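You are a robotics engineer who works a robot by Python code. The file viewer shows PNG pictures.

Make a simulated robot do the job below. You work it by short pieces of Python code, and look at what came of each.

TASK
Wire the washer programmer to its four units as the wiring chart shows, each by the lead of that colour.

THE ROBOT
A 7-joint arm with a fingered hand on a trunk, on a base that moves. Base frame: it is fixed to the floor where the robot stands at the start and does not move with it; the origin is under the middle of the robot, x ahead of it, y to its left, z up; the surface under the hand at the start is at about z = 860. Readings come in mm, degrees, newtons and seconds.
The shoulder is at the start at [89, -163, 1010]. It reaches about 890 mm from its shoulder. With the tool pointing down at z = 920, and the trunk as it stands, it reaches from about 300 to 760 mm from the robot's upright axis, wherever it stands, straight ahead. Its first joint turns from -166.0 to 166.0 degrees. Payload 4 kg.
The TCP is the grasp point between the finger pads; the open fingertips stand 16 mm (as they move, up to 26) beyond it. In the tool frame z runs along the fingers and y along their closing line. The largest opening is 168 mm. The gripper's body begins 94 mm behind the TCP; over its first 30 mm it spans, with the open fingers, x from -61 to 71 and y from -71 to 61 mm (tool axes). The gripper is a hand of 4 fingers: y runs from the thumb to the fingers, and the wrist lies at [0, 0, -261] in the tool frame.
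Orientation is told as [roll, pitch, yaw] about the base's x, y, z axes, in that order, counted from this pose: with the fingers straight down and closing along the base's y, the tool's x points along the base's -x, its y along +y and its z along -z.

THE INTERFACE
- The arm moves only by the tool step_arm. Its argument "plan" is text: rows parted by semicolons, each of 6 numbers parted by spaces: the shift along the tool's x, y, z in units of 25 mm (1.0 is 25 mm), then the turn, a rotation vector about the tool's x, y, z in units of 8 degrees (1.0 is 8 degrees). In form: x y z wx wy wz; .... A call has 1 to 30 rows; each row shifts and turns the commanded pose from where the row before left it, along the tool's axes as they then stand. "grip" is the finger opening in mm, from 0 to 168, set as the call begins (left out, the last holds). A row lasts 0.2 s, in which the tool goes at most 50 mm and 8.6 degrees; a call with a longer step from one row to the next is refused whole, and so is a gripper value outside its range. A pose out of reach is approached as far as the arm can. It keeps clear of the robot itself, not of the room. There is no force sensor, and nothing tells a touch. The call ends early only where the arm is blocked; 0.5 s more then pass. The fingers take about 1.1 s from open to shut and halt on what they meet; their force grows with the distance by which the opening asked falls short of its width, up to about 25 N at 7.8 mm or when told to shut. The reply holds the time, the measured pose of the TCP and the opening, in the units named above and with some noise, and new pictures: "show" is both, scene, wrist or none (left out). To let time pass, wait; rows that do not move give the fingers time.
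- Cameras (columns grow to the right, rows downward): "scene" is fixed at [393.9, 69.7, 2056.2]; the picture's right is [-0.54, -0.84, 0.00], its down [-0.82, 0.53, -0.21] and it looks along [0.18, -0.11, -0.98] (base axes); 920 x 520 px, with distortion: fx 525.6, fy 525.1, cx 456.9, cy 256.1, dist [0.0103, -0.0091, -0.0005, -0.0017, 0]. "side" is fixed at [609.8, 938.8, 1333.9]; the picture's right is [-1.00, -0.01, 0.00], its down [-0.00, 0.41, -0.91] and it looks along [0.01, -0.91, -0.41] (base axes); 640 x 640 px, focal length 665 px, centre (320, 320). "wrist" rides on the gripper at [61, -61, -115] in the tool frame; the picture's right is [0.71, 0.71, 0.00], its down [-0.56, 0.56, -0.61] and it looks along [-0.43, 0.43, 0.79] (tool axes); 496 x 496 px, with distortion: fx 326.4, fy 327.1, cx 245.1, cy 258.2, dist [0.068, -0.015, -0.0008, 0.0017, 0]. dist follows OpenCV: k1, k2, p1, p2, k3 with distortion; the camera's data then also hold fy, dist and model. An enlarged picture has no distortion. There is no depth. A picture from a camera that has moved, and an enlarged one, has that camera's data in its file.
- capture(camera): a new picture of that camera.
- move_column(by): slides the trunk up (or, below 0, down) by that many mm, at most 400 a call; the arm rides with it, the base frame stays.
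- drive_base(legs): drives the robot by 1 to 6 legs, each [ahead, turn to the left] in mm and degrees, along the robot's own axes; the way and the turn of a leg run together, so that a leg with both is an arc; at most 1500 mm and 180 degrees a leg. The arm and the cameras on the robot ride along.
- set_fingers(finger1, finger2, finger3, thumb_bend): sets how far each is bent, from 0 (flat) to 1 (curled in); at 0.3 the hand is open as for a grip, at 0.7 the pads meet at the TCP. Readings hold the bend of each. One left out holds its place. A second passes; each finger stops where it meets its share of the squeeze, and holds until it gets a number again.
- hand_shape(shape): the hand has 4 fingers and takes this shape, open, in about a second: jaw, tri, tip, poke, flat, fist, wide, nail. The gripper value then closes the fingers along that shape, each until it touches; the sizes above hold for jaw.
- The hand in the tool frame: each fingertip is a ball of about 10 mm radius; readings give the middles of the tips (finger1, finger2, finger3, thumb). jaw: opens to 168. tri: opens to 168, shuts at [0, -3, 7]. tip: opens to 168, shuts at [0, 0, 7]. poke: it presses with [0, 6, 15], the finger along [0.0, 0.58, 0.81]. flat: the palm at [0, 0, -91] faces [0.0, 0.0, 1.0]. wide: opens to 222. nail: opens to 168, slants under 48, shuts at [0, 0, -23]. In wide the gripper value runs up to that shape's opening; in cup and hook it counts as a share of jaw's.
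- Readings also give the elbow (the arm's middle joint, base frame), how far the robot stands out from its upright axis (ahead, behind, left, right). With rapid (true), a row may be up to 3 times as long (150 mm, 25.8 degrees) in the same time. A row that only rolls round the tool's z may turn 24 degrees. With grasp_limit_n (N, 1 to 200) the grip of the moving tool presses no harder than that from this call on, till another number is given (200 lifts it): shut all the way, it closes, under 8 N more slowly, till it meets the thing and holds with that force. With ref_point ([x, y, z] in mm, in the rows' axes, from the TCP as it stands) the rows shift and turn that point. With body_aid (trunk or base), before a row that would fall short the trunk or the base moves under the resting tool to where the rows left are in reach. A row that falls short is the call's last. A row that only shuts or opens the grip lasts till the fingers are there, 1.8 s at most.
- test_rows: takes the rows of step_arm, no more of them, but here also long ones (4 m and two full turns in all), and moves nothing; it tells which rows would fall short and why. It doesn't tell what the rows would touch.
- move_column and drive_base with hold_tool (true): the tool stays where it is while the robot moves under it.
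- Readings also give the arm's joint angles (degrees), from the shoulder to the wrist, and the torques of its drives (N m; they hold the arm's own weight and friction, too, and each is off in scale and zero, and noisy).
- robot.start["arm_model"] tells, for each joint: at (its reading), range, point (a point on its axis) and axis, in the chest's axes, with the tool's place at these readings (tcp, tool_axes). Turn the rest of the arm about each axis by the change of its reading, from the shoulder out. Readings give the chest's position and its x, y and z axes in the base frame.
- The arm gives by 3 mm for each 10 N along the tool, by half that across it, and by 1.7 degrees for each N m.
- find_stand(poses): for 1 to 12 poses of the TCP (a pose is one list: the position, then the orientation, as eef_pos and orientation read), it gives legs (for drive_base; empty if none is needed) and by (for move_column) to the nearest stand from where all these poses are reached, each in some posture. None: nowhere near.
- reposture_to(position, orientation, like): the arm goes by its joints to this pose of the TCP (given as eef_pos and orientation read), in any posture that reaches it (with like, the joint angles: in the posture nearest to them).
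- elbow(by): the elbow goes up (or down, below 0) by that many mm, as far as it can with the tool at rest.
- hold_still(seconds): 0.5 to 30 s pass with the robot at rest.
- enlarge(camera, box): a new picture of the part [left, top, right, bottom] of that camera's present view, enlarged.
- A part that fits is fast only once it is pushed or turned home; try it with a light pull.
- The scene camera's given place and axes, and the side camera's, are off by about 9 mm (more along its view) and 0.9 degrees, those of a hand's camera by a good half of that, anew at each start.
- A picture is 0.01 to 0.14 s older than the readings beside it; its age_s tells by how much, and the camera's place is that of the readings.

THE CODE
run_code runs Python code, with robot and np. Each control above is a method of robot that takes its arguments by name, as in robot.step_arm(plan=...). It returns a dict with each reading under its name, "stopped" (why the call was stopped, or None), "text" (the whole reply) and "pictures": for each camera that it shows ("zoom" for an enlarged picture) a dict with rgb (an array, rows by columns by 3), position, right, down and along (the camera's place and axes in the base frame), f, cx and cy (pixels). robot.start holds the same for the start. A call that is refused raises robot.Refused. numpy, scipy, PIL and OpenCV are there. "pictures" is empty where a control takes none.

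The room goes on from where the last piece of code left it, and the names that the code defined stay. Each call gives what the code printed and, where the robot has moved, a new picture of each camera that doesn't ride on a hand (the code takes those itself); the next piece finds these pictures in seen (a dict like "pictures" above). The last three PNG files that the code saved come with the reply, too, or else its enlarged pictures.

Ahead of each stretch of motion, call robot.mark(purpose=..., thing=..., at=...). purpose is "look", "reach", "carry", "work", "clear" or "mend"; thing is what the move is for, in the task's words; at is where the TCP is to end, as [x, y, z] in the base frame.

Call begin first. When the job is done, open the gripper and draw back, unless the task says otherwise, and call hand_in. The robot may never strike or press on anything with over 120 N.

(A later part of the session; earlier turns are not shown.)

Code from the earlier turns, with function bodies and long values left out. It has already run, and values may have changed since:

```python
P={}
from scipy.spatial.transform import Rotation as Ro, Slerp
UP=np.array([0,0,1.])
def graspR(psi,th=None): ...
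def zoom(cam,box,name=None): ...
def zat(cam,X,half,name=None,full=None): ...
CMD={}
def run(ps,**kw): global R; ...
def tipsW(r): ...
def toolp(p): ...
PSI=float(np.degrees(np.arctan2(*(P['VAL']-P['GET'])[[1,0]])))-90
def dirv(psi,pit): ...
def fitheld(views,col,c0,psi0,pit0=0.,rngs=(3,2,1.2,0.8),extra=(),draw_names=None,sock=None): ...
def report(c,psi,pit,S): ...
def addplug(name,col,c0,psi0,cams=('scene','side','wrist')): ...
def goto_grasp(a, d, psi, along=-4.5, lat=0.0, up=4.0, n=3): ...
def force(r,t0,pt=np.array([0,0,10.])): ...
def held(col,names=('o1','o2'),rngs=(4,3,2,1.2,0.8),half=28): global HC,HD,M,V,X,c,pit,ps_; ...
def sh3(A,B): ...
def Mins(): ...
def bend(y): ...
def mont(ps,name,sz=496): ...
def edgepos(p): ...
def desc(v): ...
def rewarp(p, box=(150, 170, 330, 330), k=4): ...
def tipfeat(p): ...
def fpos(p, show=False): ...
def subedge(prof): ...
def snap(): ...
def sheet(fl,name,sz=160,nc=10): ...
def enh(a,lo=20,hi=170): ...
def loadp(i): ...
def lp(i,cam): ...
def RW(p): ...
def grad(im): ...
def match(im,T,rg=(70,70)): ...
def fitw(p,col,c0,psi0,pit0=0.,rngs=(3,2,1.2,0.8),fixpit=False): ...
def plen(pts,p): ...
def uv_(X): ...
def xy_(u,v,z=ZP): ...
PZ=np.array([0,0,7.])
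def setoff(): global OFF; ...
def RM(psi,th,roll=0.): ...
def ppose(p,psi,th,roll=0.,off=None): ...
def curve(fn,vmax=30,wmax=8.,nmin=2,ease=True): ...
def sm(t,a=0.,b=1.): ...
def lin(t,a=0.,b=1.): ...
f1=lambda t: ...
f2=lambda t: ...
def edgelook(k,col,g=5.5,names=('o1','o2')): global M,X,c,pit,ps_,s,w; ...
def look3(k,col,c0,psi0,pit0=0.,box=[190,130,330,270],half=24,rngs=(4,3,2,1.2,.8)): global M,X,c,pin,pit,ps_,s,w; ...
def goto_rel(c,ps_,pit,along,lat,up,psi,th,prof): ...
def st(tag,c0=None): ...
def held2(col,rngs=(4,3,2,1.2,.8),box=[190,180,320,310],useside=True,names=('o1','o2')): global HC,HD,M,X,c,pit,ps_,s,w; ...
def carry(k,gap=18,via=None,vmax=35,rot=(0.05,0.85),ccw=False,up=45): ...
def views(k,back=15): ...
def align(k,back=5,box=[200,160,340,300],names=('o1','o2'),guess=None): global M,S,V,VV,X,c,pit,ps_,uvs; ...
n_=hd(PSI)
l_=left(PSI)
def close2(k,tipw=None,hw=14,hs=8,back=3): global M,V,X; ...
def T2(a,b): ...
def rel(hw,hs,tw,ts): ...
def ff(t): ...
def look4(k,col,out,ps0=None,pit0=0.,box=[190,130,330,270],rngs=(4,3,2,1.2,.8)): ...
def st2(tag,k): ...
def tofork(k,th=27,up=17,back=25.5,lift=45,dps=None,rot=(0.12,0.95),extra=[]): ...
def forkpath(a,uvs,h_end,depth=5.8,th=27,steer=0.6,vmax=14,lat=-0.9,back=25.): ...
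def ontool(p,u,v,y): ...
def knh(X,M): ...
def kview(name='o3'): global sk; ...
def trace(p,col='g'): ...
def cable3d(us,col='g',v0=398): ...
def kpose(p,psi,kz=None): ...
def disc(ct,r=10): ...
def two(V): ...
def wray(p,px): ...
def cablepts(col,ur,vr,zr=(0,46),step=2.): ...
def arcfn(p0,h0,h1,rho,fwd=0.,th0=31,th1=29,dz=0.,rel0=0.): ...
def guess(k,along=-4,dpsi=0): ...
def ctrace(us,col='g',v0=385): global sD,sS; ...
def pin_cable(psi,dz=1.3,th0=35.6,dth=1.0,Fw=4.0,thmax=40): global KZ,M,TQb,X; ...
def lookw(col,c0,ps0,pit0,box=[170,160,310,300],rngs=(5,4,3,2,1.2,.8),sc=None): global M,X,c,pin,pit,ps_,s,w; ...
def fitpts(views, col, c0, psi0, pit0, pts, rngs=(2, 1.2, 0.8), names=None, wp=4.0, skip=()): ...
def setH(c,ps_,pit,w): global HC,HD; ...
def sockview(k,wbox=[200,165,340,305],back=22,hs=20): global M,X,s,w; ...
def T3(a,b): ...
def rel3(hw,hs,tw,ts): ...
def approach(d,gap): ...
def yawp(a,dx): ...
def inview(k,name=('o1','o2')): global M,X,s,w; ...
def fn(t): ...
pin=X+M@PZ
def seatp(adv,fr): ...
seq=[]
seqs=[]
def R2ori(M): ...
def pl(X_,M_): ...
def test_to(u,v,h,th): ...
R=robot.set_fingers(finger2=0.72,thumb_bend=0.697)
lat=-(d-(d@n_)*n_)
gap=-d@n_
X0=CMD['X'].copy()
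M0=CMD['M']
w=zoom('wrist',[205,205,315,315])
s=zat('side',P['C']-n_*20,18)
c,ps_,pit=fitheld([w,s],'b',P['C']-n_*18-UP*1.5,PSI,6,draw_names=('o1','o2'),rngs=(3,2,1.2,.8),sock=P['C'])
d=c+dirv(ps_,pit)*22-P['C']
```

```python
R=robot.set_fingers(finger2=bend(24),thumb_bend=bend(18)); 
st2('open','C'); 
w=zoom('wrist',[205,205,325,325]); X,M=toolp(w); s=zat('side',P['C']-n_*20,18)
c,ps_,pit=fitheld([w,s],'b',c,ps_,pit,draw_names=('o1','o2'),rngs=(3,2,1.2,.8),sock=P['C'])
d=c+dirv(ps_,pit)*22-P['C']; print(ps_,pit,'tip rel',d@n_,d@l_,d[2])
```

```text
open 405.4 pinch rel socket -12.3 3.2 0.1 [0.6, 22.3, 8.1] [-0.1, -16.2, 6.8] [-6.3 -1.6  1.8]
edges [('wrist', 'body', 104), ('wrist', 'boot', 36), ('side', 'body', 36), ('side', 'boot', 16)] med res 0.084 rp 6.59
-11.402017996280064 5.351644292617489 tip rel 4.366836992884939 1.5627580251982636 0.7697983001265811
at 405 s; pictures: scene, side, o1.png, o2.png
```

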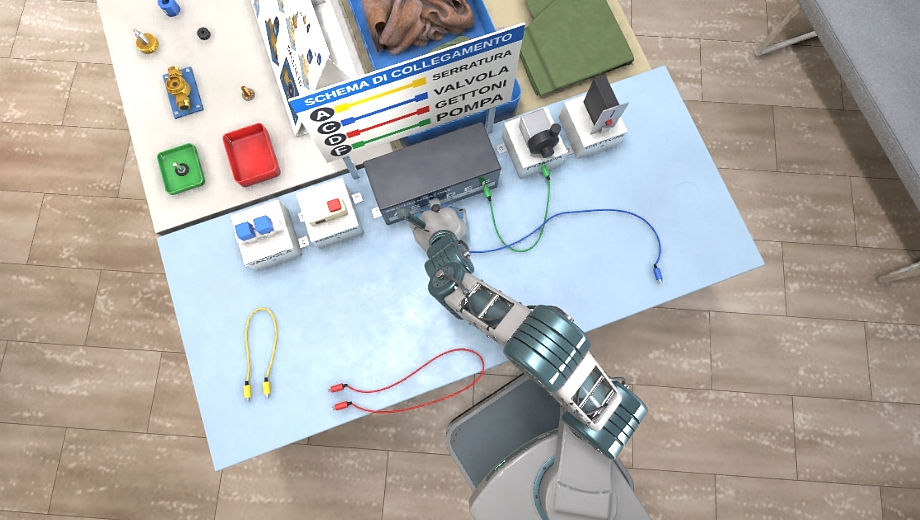

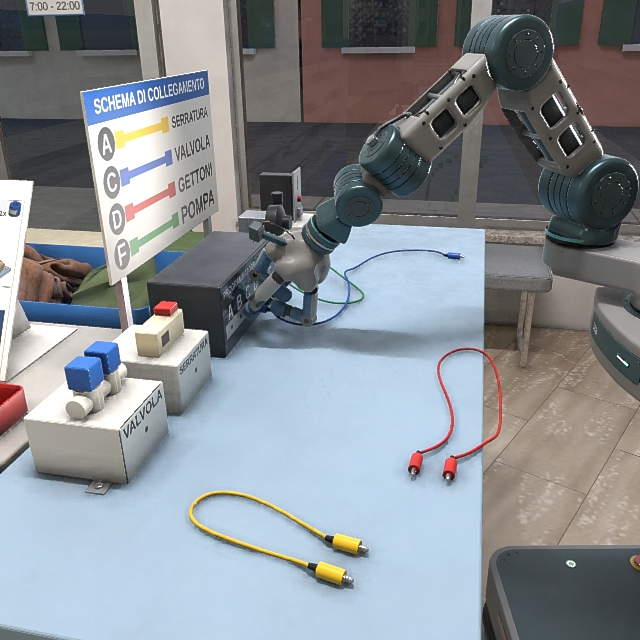

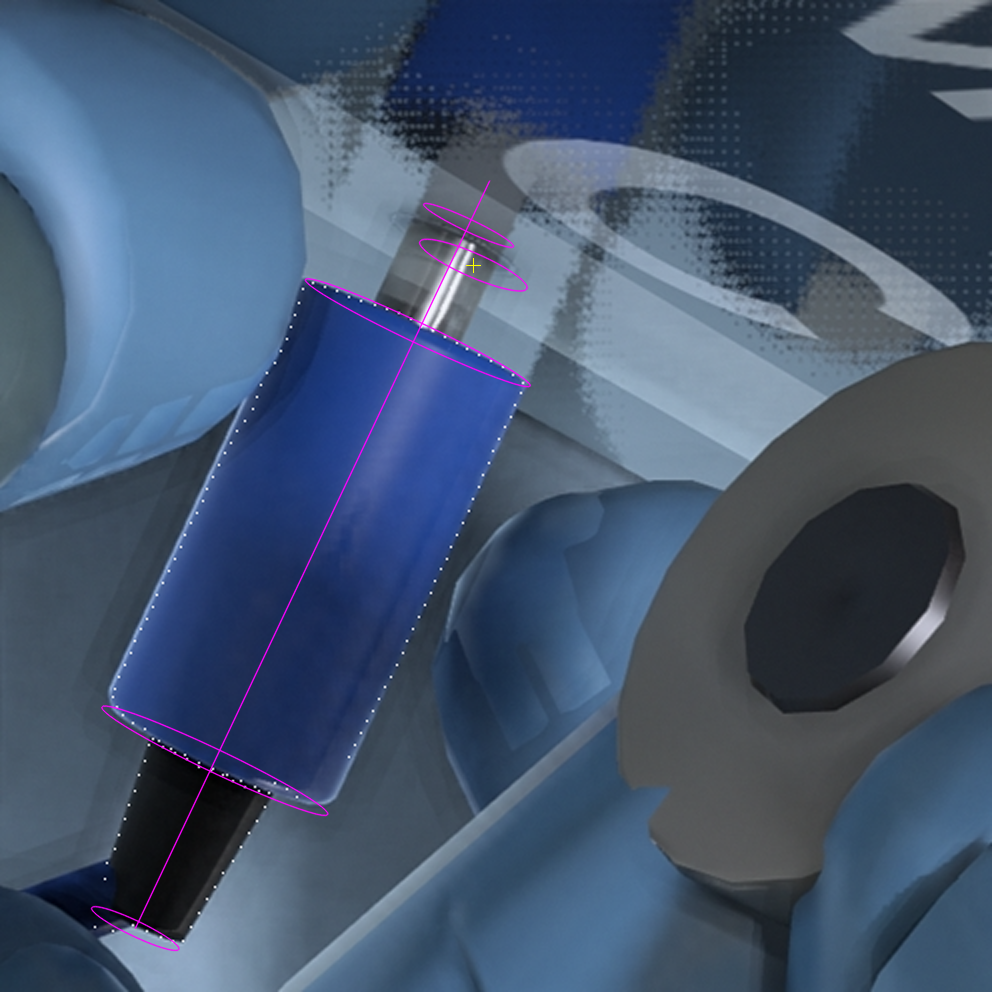

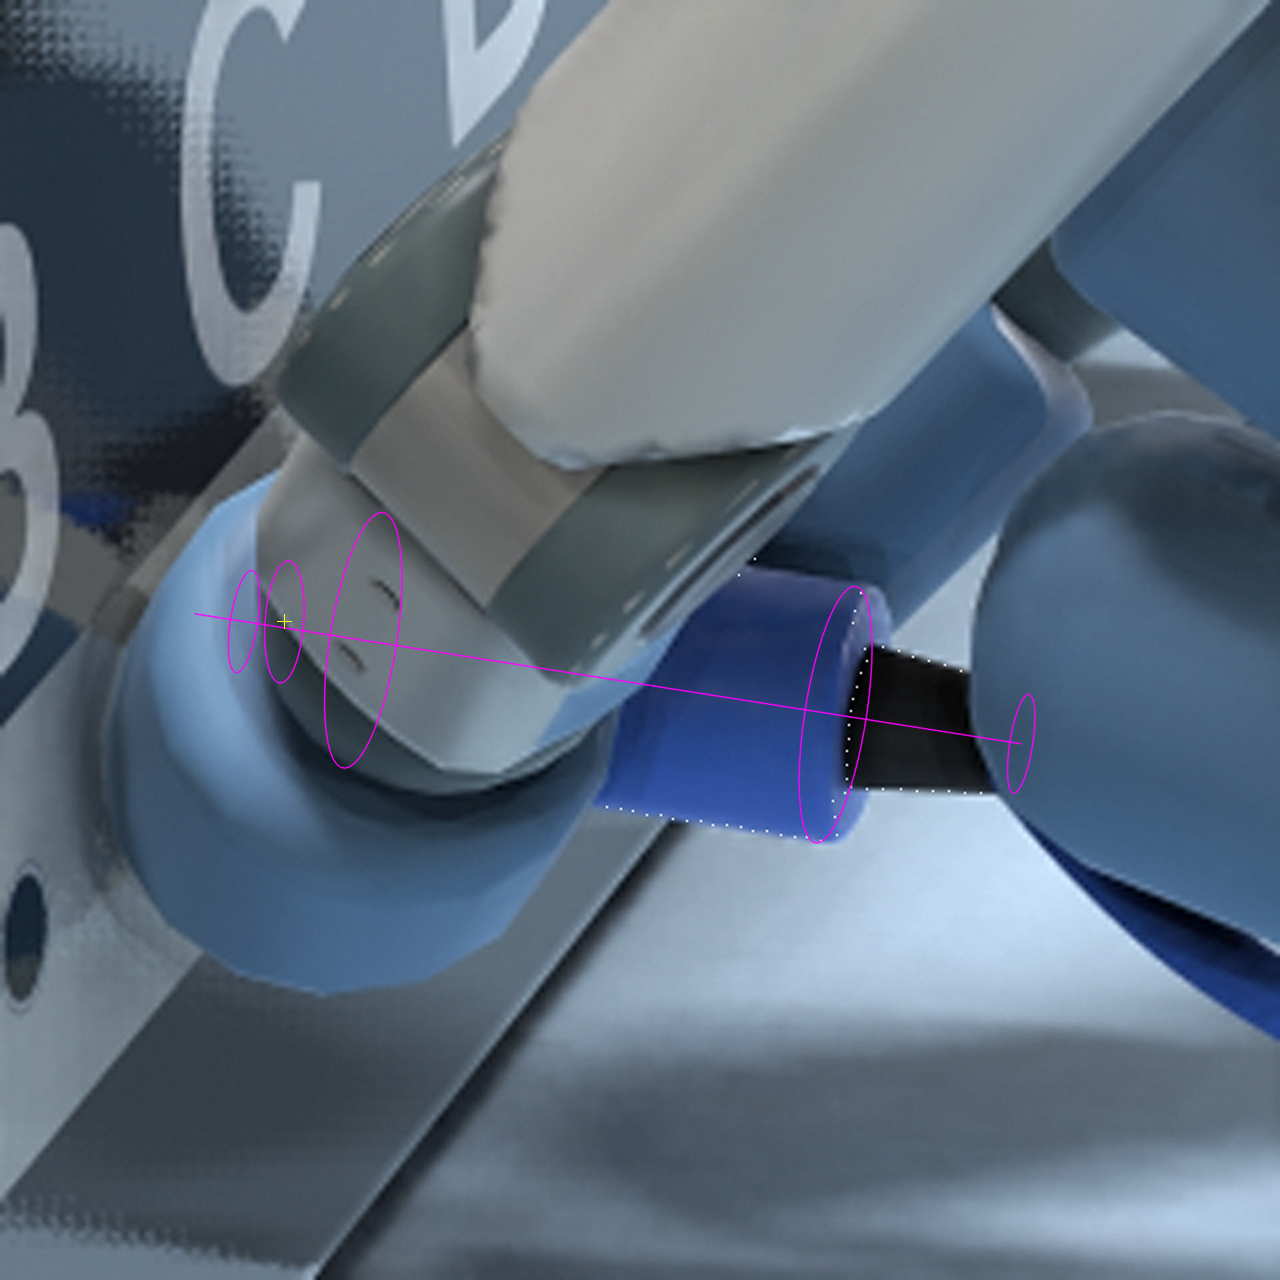

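```python
def tofork2(k,cur,tgt=(-40,-1,-4.2),th=33):
    # cur: unloaded pinch rel. socket (along,left,up); returns rows to tgt
    pc=CMD['X']+CMD['M']@PZ; D=np.array(tgt)-np.array(cur); sl=Slerp([0,1],Ro.from_matrix([CMD['M'],graspR(PSI,th)])); out=[]
    for a_,l1,u1,r1 in [(.25,0,.1,.15),(.6,.2,.5,.5),(.9,.55,.85,.85),(1,1,1,1)]:
        Mi=sl(r1).as_matrix(); out.append((pc+n_*D[0]*a_+l_*D[1]*l1+UP*D[2]*u1-Mi@PZ,Mi))
    return out
def seatlook(k,col,box=[190,130,330,270]):
    global w,s,X,M,c,ps_,pit,pin
    w=zoom('wrist',box); X,M=toolp(w); pin=X+M@PZ; s=zat('side',P[k]-n_*25,20)
    c,ps_,pit=fitheld([w,s],col,c,ps_,pit,draw_names=('o1','o2'),rngs=(3,2,1.2,.8),sock=P[k]); dv=dirv(ps_,pit)
    d=c+dv*22-P[k]; r=pin-(c-dv*12.8); print('psi %.1f pit %.1f'%(ps_,pit),'tip rel %.1f %.1f %.1f'%(d@n_,d@l_,d[2]),'pinch rel rear centre %.1f %.1f %.1f'%(r@n_,r@l_,r[2]),R['fingertips'][1],R['fingertips'][3]); return r
run(tofork2('C',(-8.8,3.2,0.6)),grasp_limit_n=25); TQb=np.array(R['joint torques'])
r=seatlook('C','b')
```

```text
t 406.6 pos [701.2, -77.5, 903.2] err [1.52, -2.21, -3.15] [-0.14, 0.13, -0.09] q [44.8, -58.6, 27.7, 108.8, 14.6, 12.9, 109.2] stopped None
edges [('wrist', 'body', 110), ('wrist', 'boot', 39), ('side', 'body', 83), ('side', 'boot', 0)] med res 0.055 rp 6.72
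psi -10.7 pit 5.6 tip rel 4.1 0.5 0.3 pinch rel rear centre -10.8 1.2 -1.2 [0.0, 23.9, 7.8] [0.5, -17.4, 6.0]
at 407 s; pictures: scene, side, o1.png, o2.png
```

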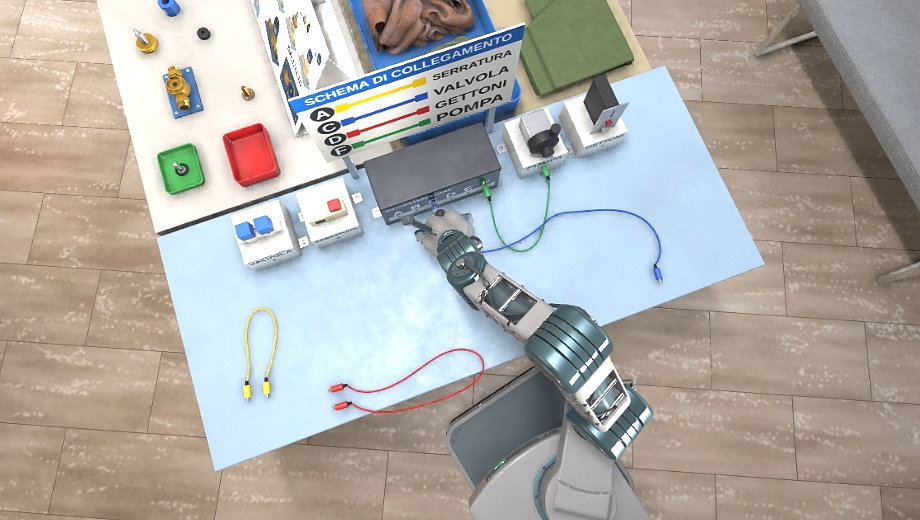

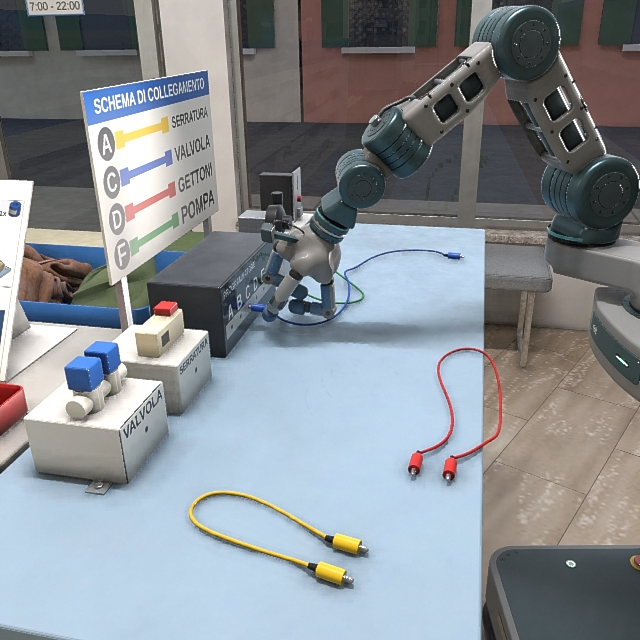

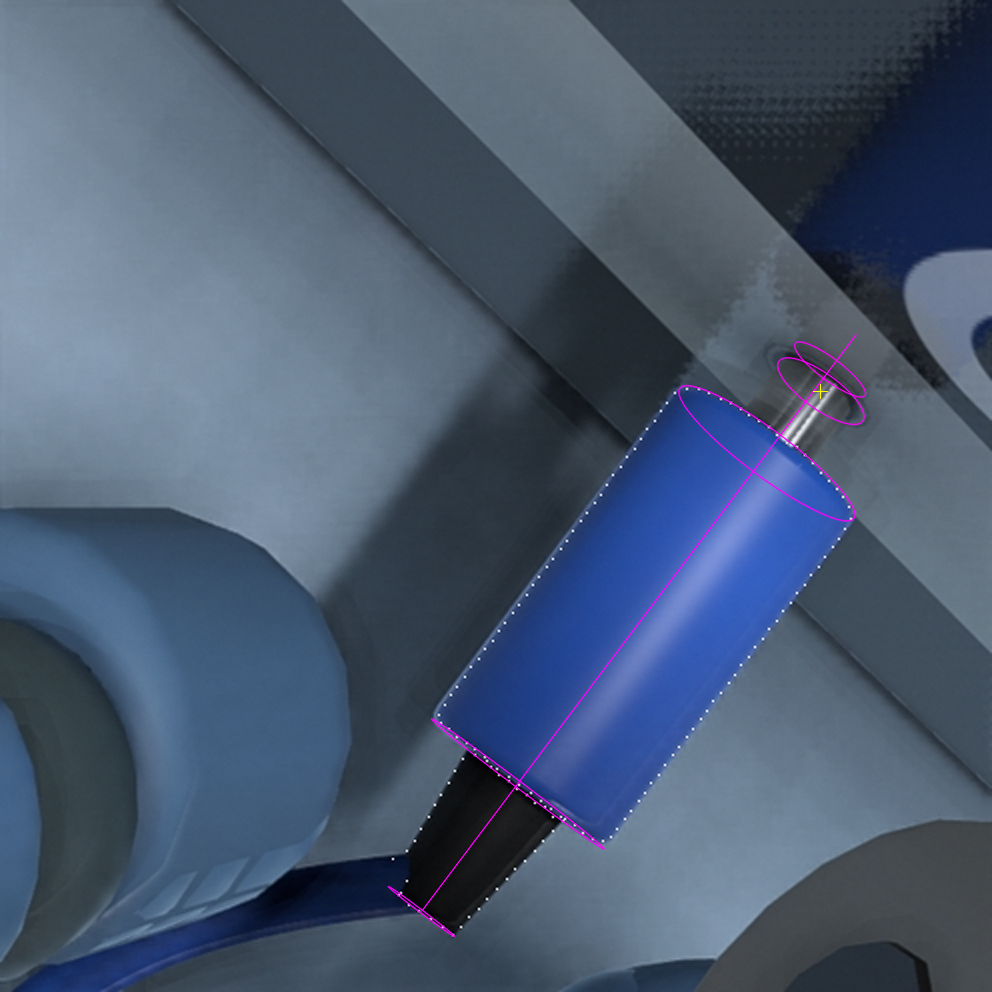

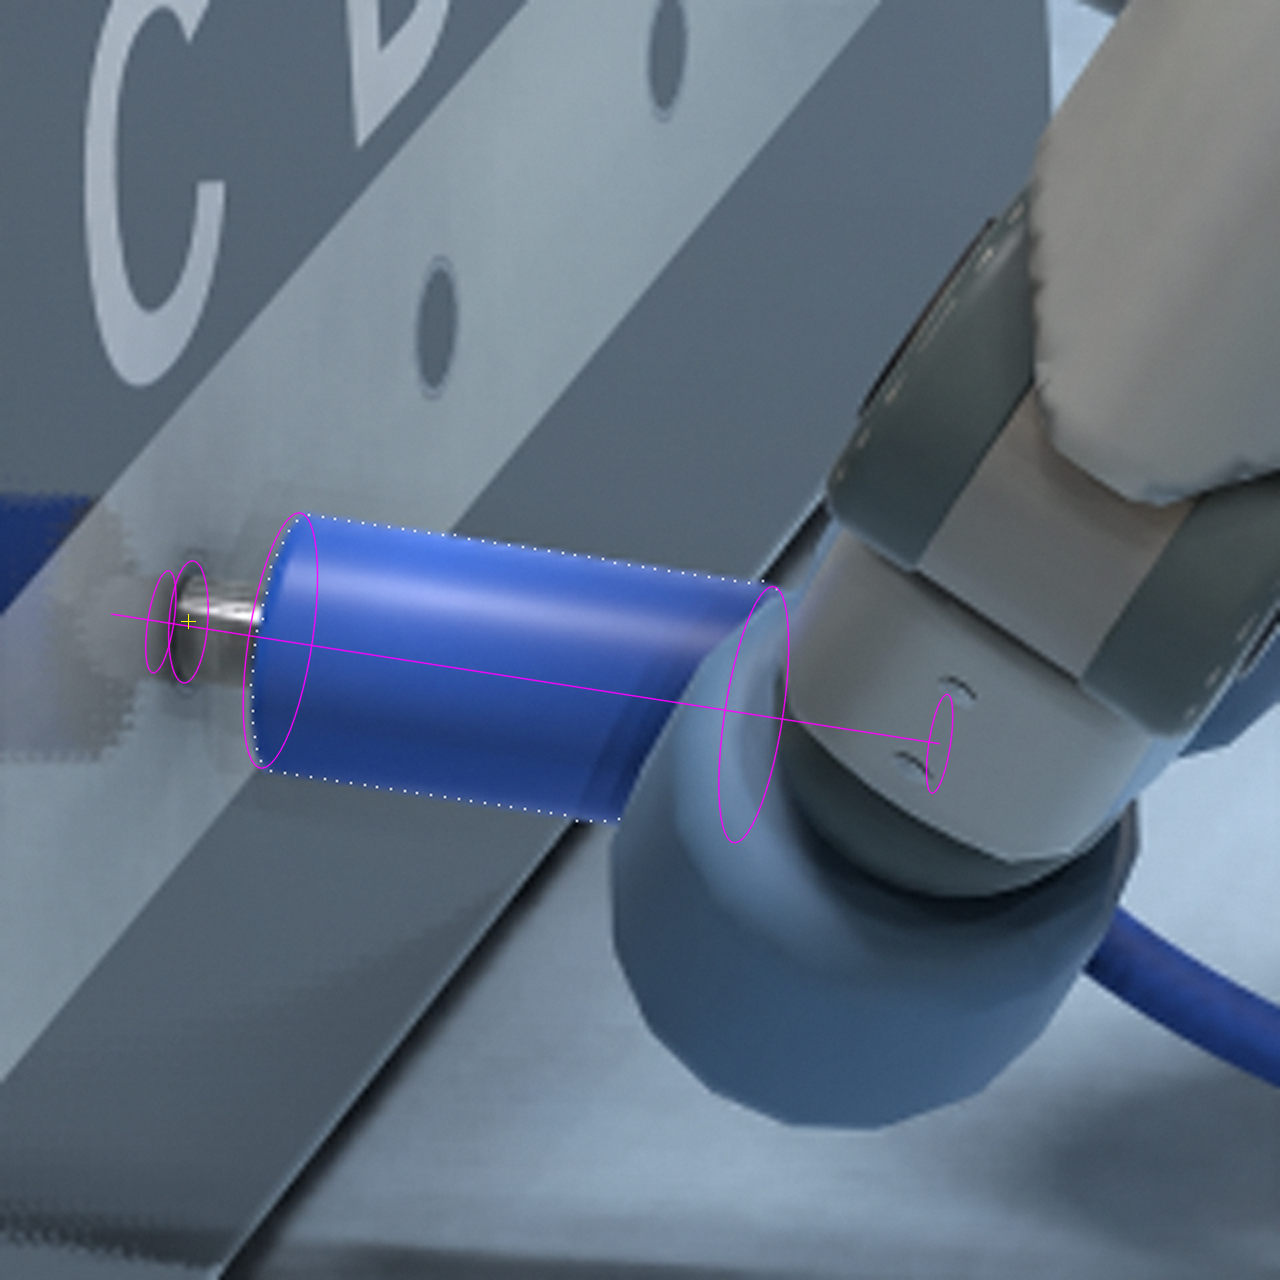

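```python
run([(CMD['X']+n_*2.3-l_*0.9+UP*.2,CMD['M'])])
R=robot.set_fingers(finger2=bend(10.3),thumb_bend=bend(10.3)); TQb=np.array(R['joint torques'])
st2('fork','C'); r=seatlook('C','b')
```

```text
t 407.0 pos [702.7, -77.4, 903.0] err [0.97, -0.73, -3.55] [-0.06, 0.12, -0.14] q [44.8, -58.3, 28.0, 108.4, 14.4, 13.1, 109.1] stopped None
fork 408.3 pinch rel socket -39.4 -0.9 -4.7 [0.5, 10.7, 7.0] [-0.1, -12.9, 6.8] [0. 0. 0.]
edges [('wrist', 'body', 109), ('wrist', 'boot', 35), ('side', 'body', 76), ('side', 'boot', 0)] med res 0.057 rp 6.71
psi -11.6 pit 5.5 tip rel 4.0 0.6 0.4 pinch rel rear centre -8.7 -1.1 -1.8 [0.5, 10.7, 7.0] [-0.1, -12.9, 6.8]
at 409 s; pictures: scene, side, o1.png, o2.png
```

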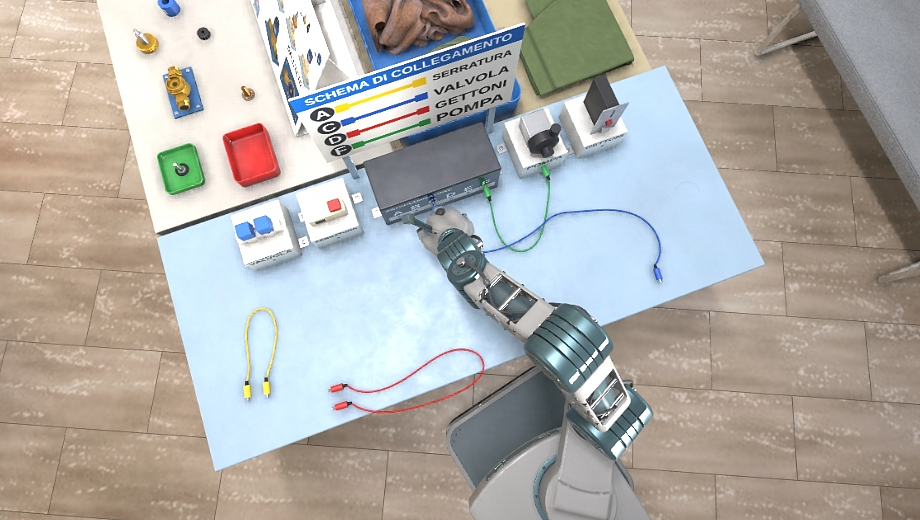

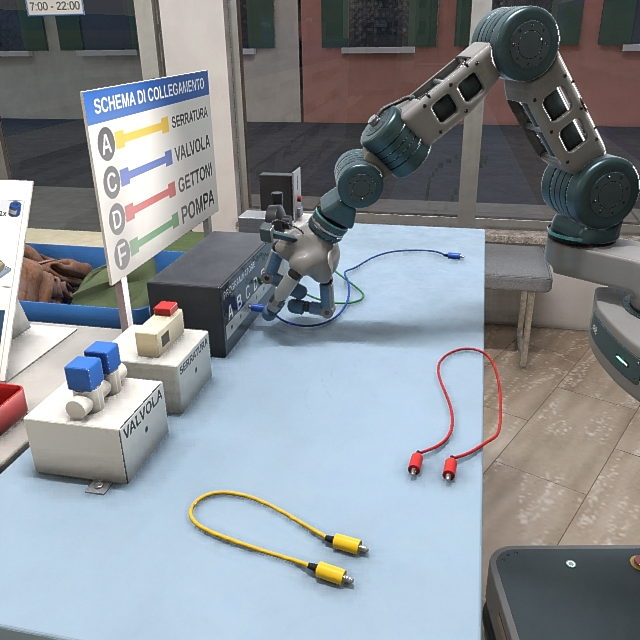

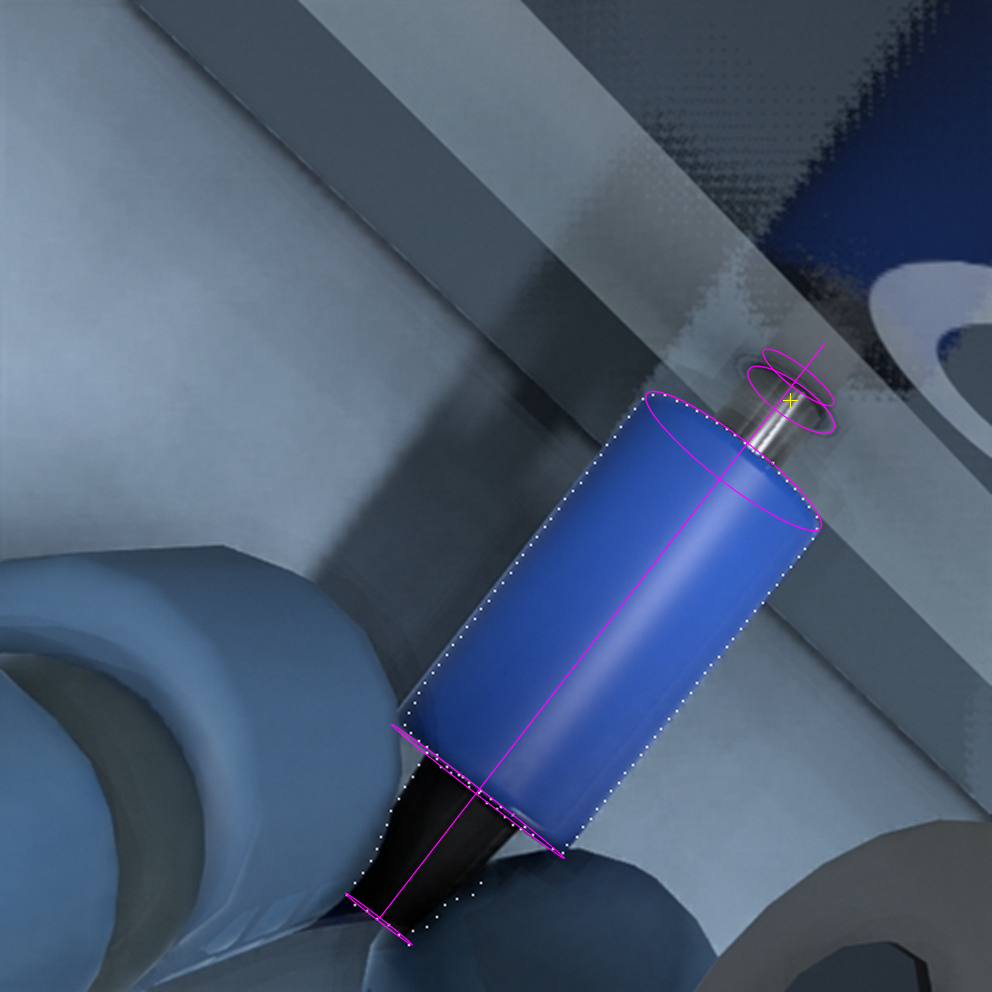

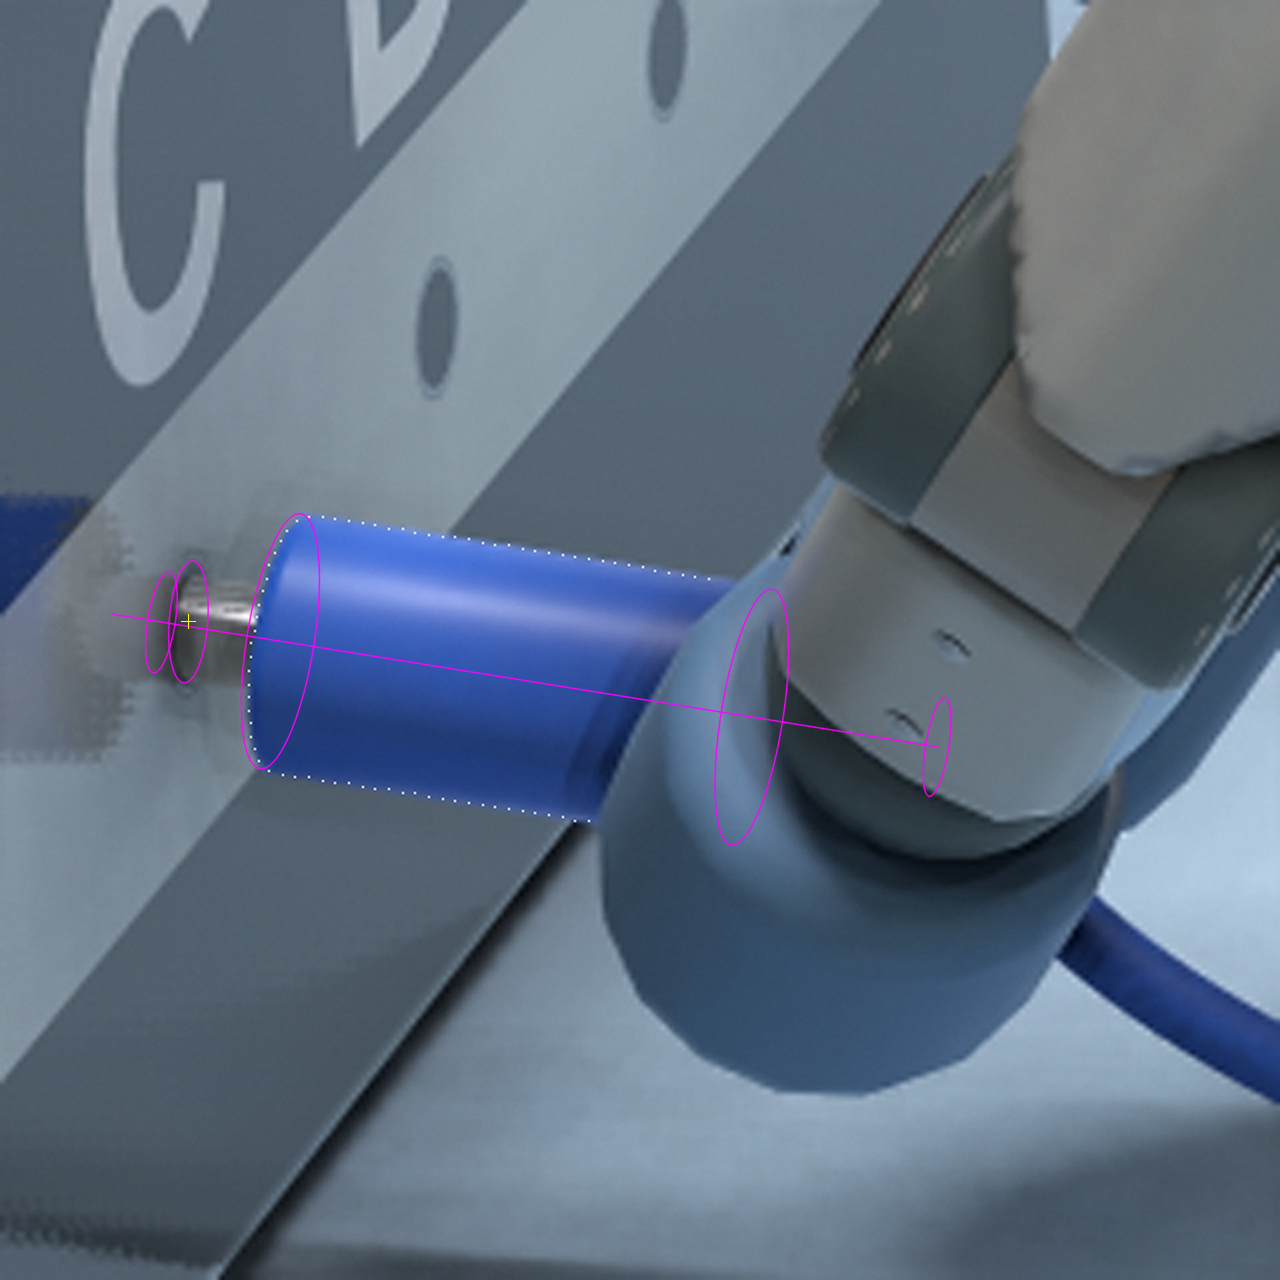

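```python
X0=CMD['X'].copy(); M0=CMD['M']
run([(X0+n_*a_+UP*b_+l_*c_,M0) for a_,b_,c_ in [(3,.8,.3),(6,1.9,.5),(9,3,.6),(11.5,3.8,.7),(14,4.5,.8)]])
st2('push','C'); mont(seq[-2:],'o1',800); mont(seqs[-2:],'o2',800)
```

```text
t 409.9 pos [711.9, -80.6, 906.8] err [-3.67, -1.7, -4.25] [-0.16, 0.85, -0.3] q [43.8, -56.3, 28.9, 105.5, 14.0, 15.5, 107.8] stopped None
push 409.9 pinch rel socket -29.3 -1.4 -1.9 [0.2, 12.6, 6.6] [-0.6, -10.4, 5.0] [-13.6  -0.5   3.3]
at 410 s; pictures: scene, side, o1.png, o2.png
```

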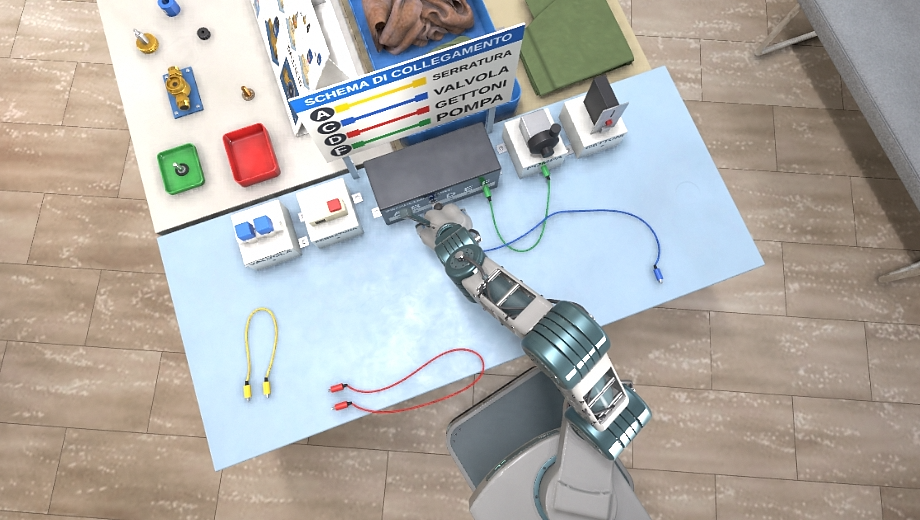

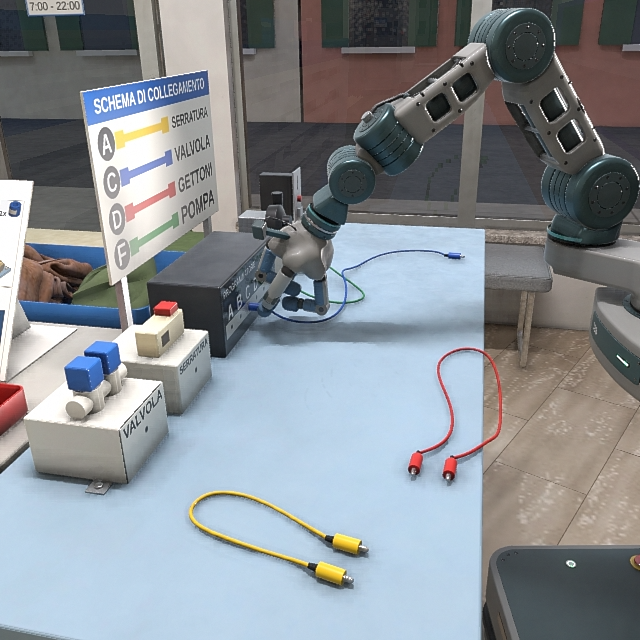

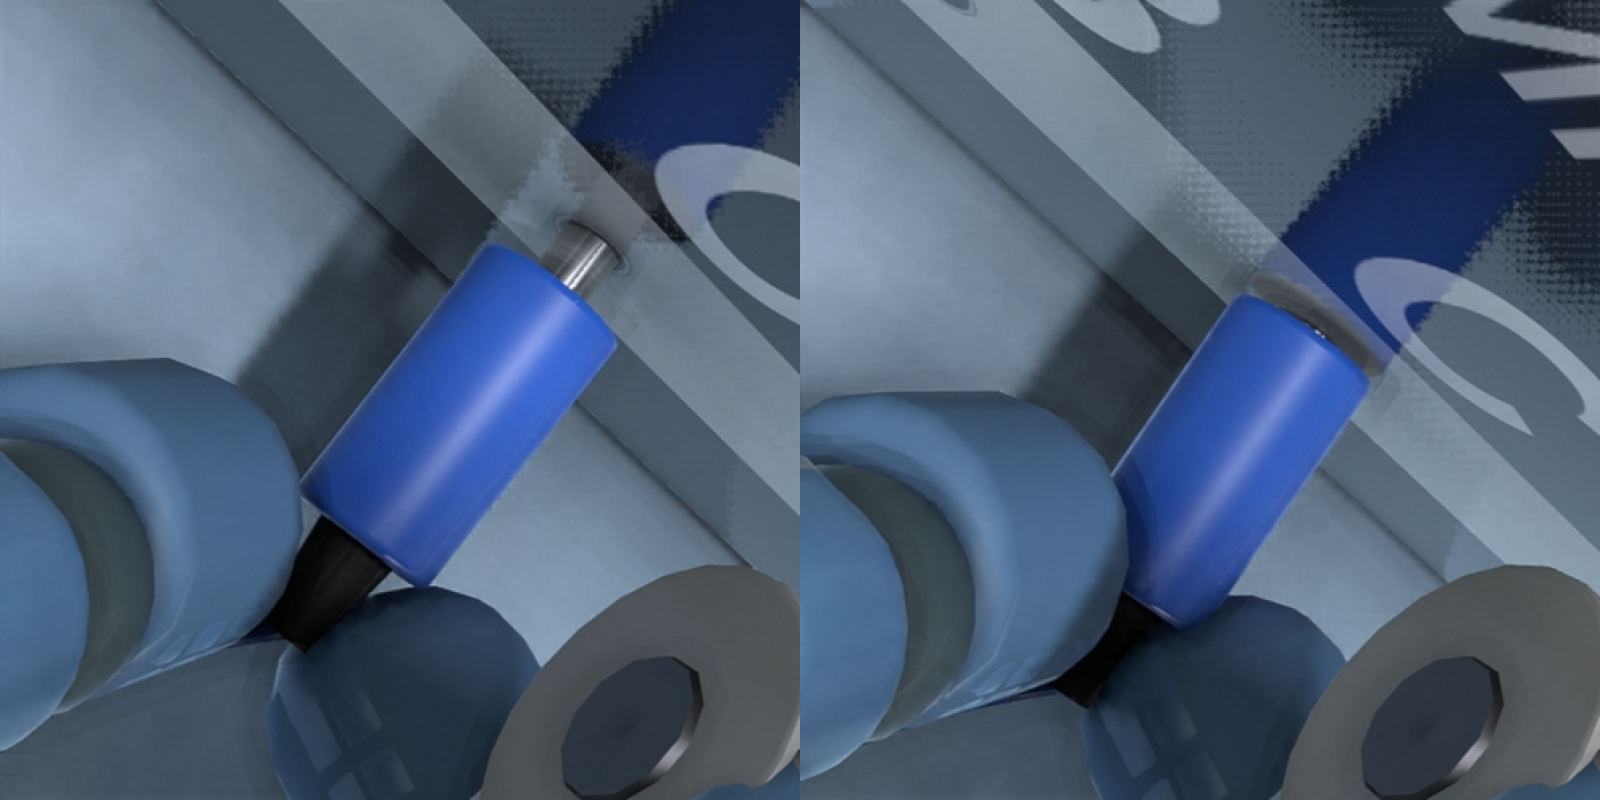

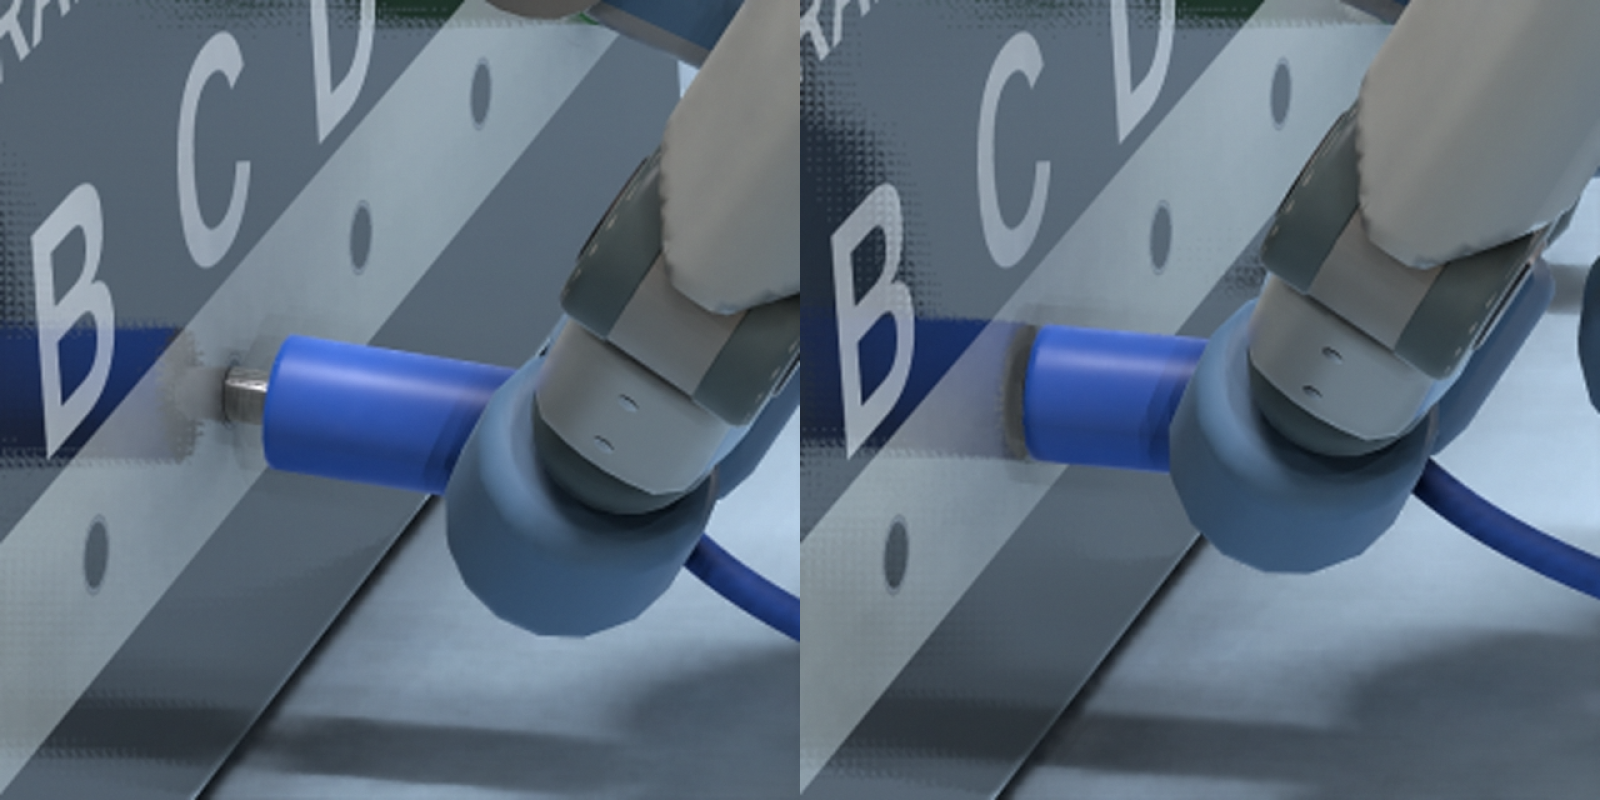

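```python
X0=CMD['X'].copy(); M0=CMD['M']
run([(X0+n_*a_+UP*b_+l_*c_,M0) for a_,b_,c_ in [(1.8,.5,.3),(3.6,1.0,.6)]])
st2('push','C'); mont(seq[-2:],'o1',800); mont(seqs[-2:],'o2',800)
```

```text
t 410.7 pos [714.6, -81.5, 908.2] err [-4.62, -2.42, -3.85] [-0.14, 0.95, -0.3] q [43.5, -55.9, 29.1, 104.8, 13.9, 16.1, 107.7] stopped None
push 410.7 pinch rel socket -27.5 1.0 0.3 [0.2, 12.6, 6.6] [-0.5, -8.1, 5.5] [-20.2  -0.4   4.3]
at 411 s; pictures: scene, side, o1.png, o2.png
```

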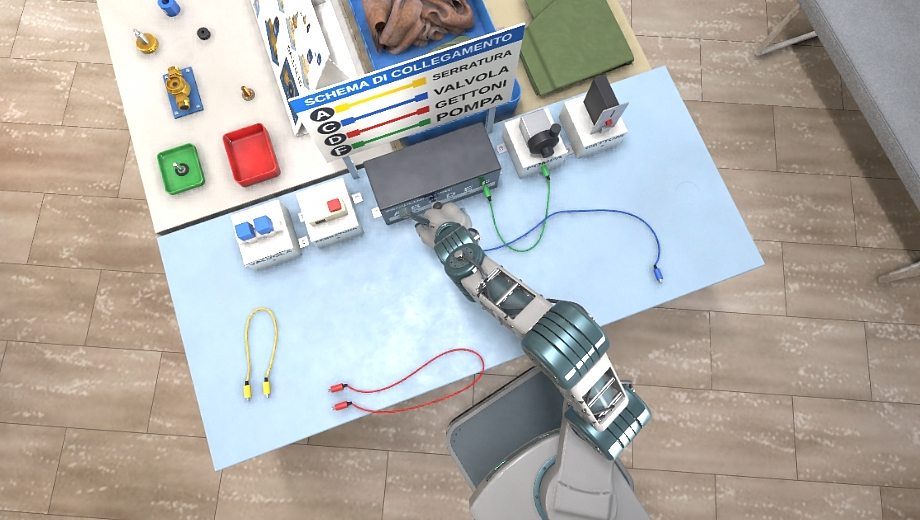

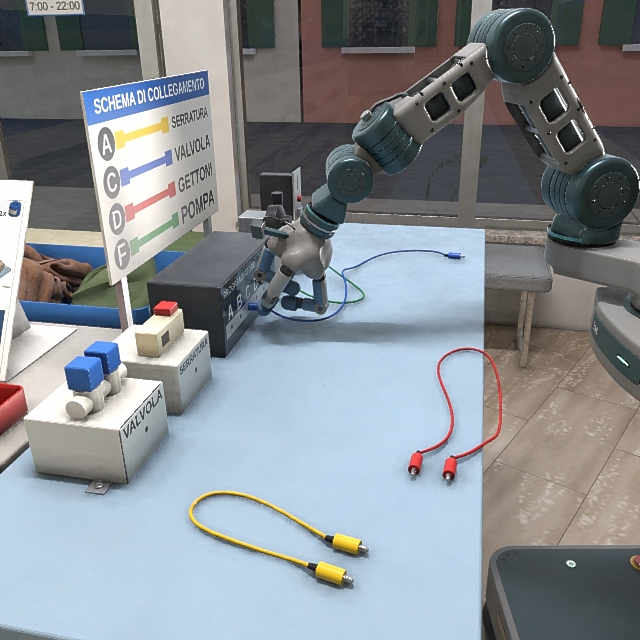

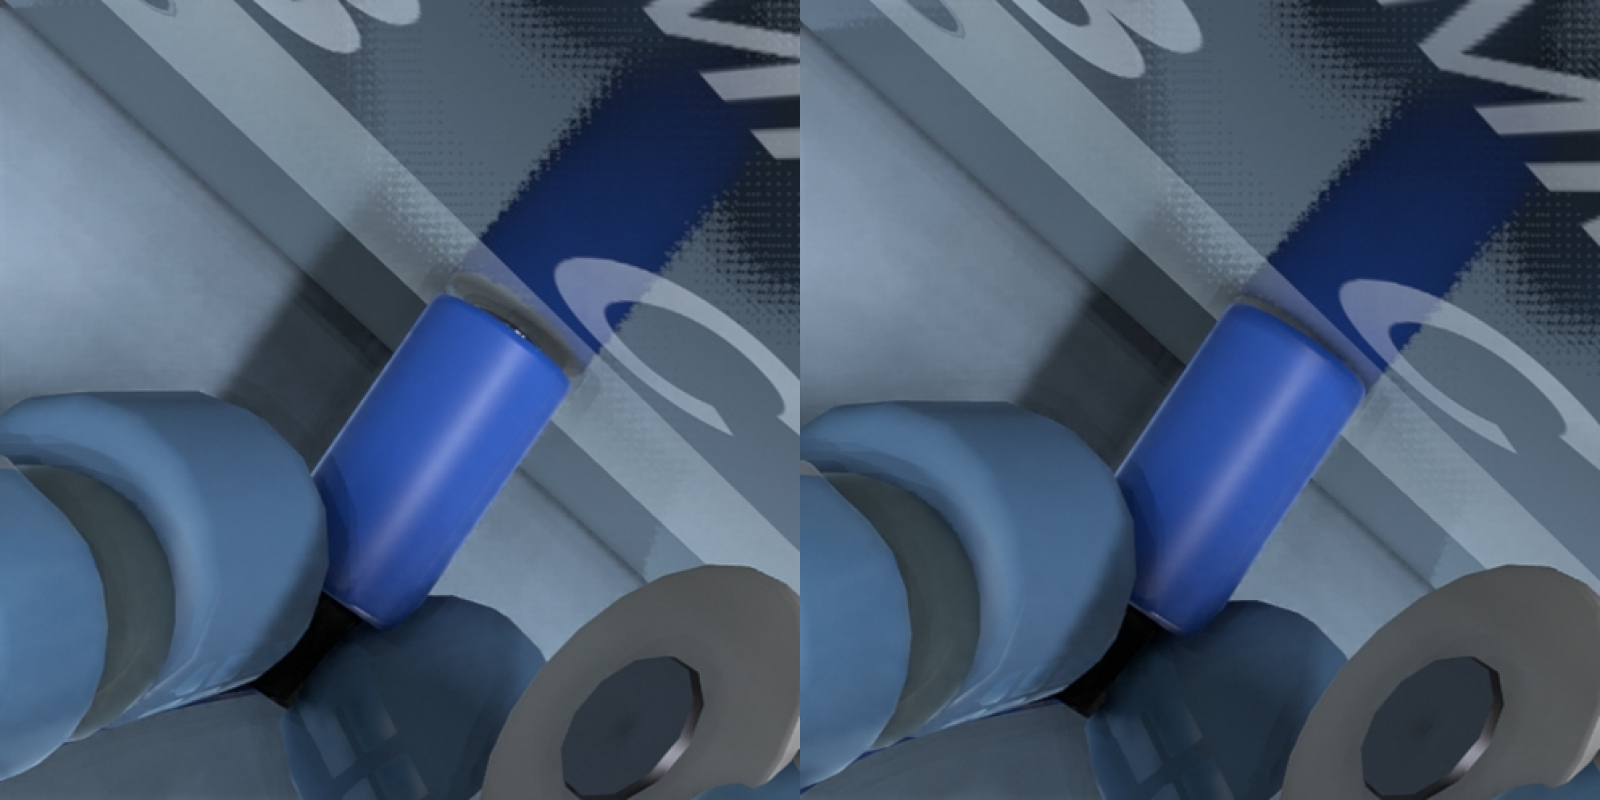

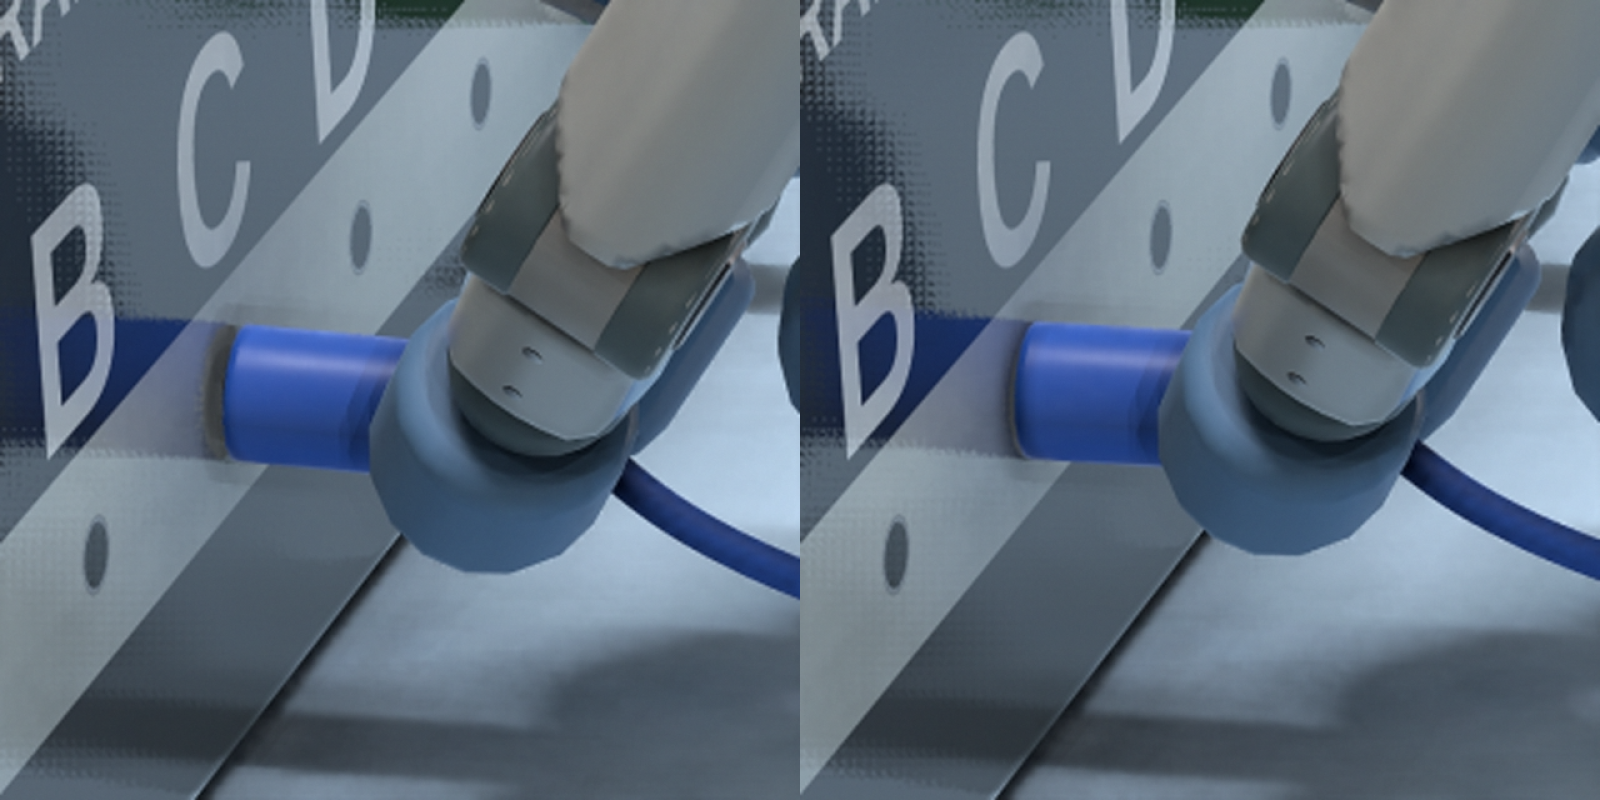

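```python
X0=CMD['X'].copy(); M0=CMD['M']
run([(X0+n_*2+UP*.3,M0)])
st2('push','C'); mont(seq[-2:],'o1',800); mont(seqs[-2:],'o2',800)
```

```text
t 411.4 pos [717.1, -80.3, 910.6] err [-4.07, -0.79, -1.75] [-0.2, 0.66, -0.4] q [43.5, -55.6, 29.2, 104.3, 13.8, 16.2, 107.4] stopped None
push 411.4 pinch rel socket -25.2 -0.1 3.0 [0.5, 13.5, 7.9] [0.3, -12.1, 7.6] [-10.8   1.    3.6]
at 411 s; pictures: scene, side, o1.png, o2.png
```

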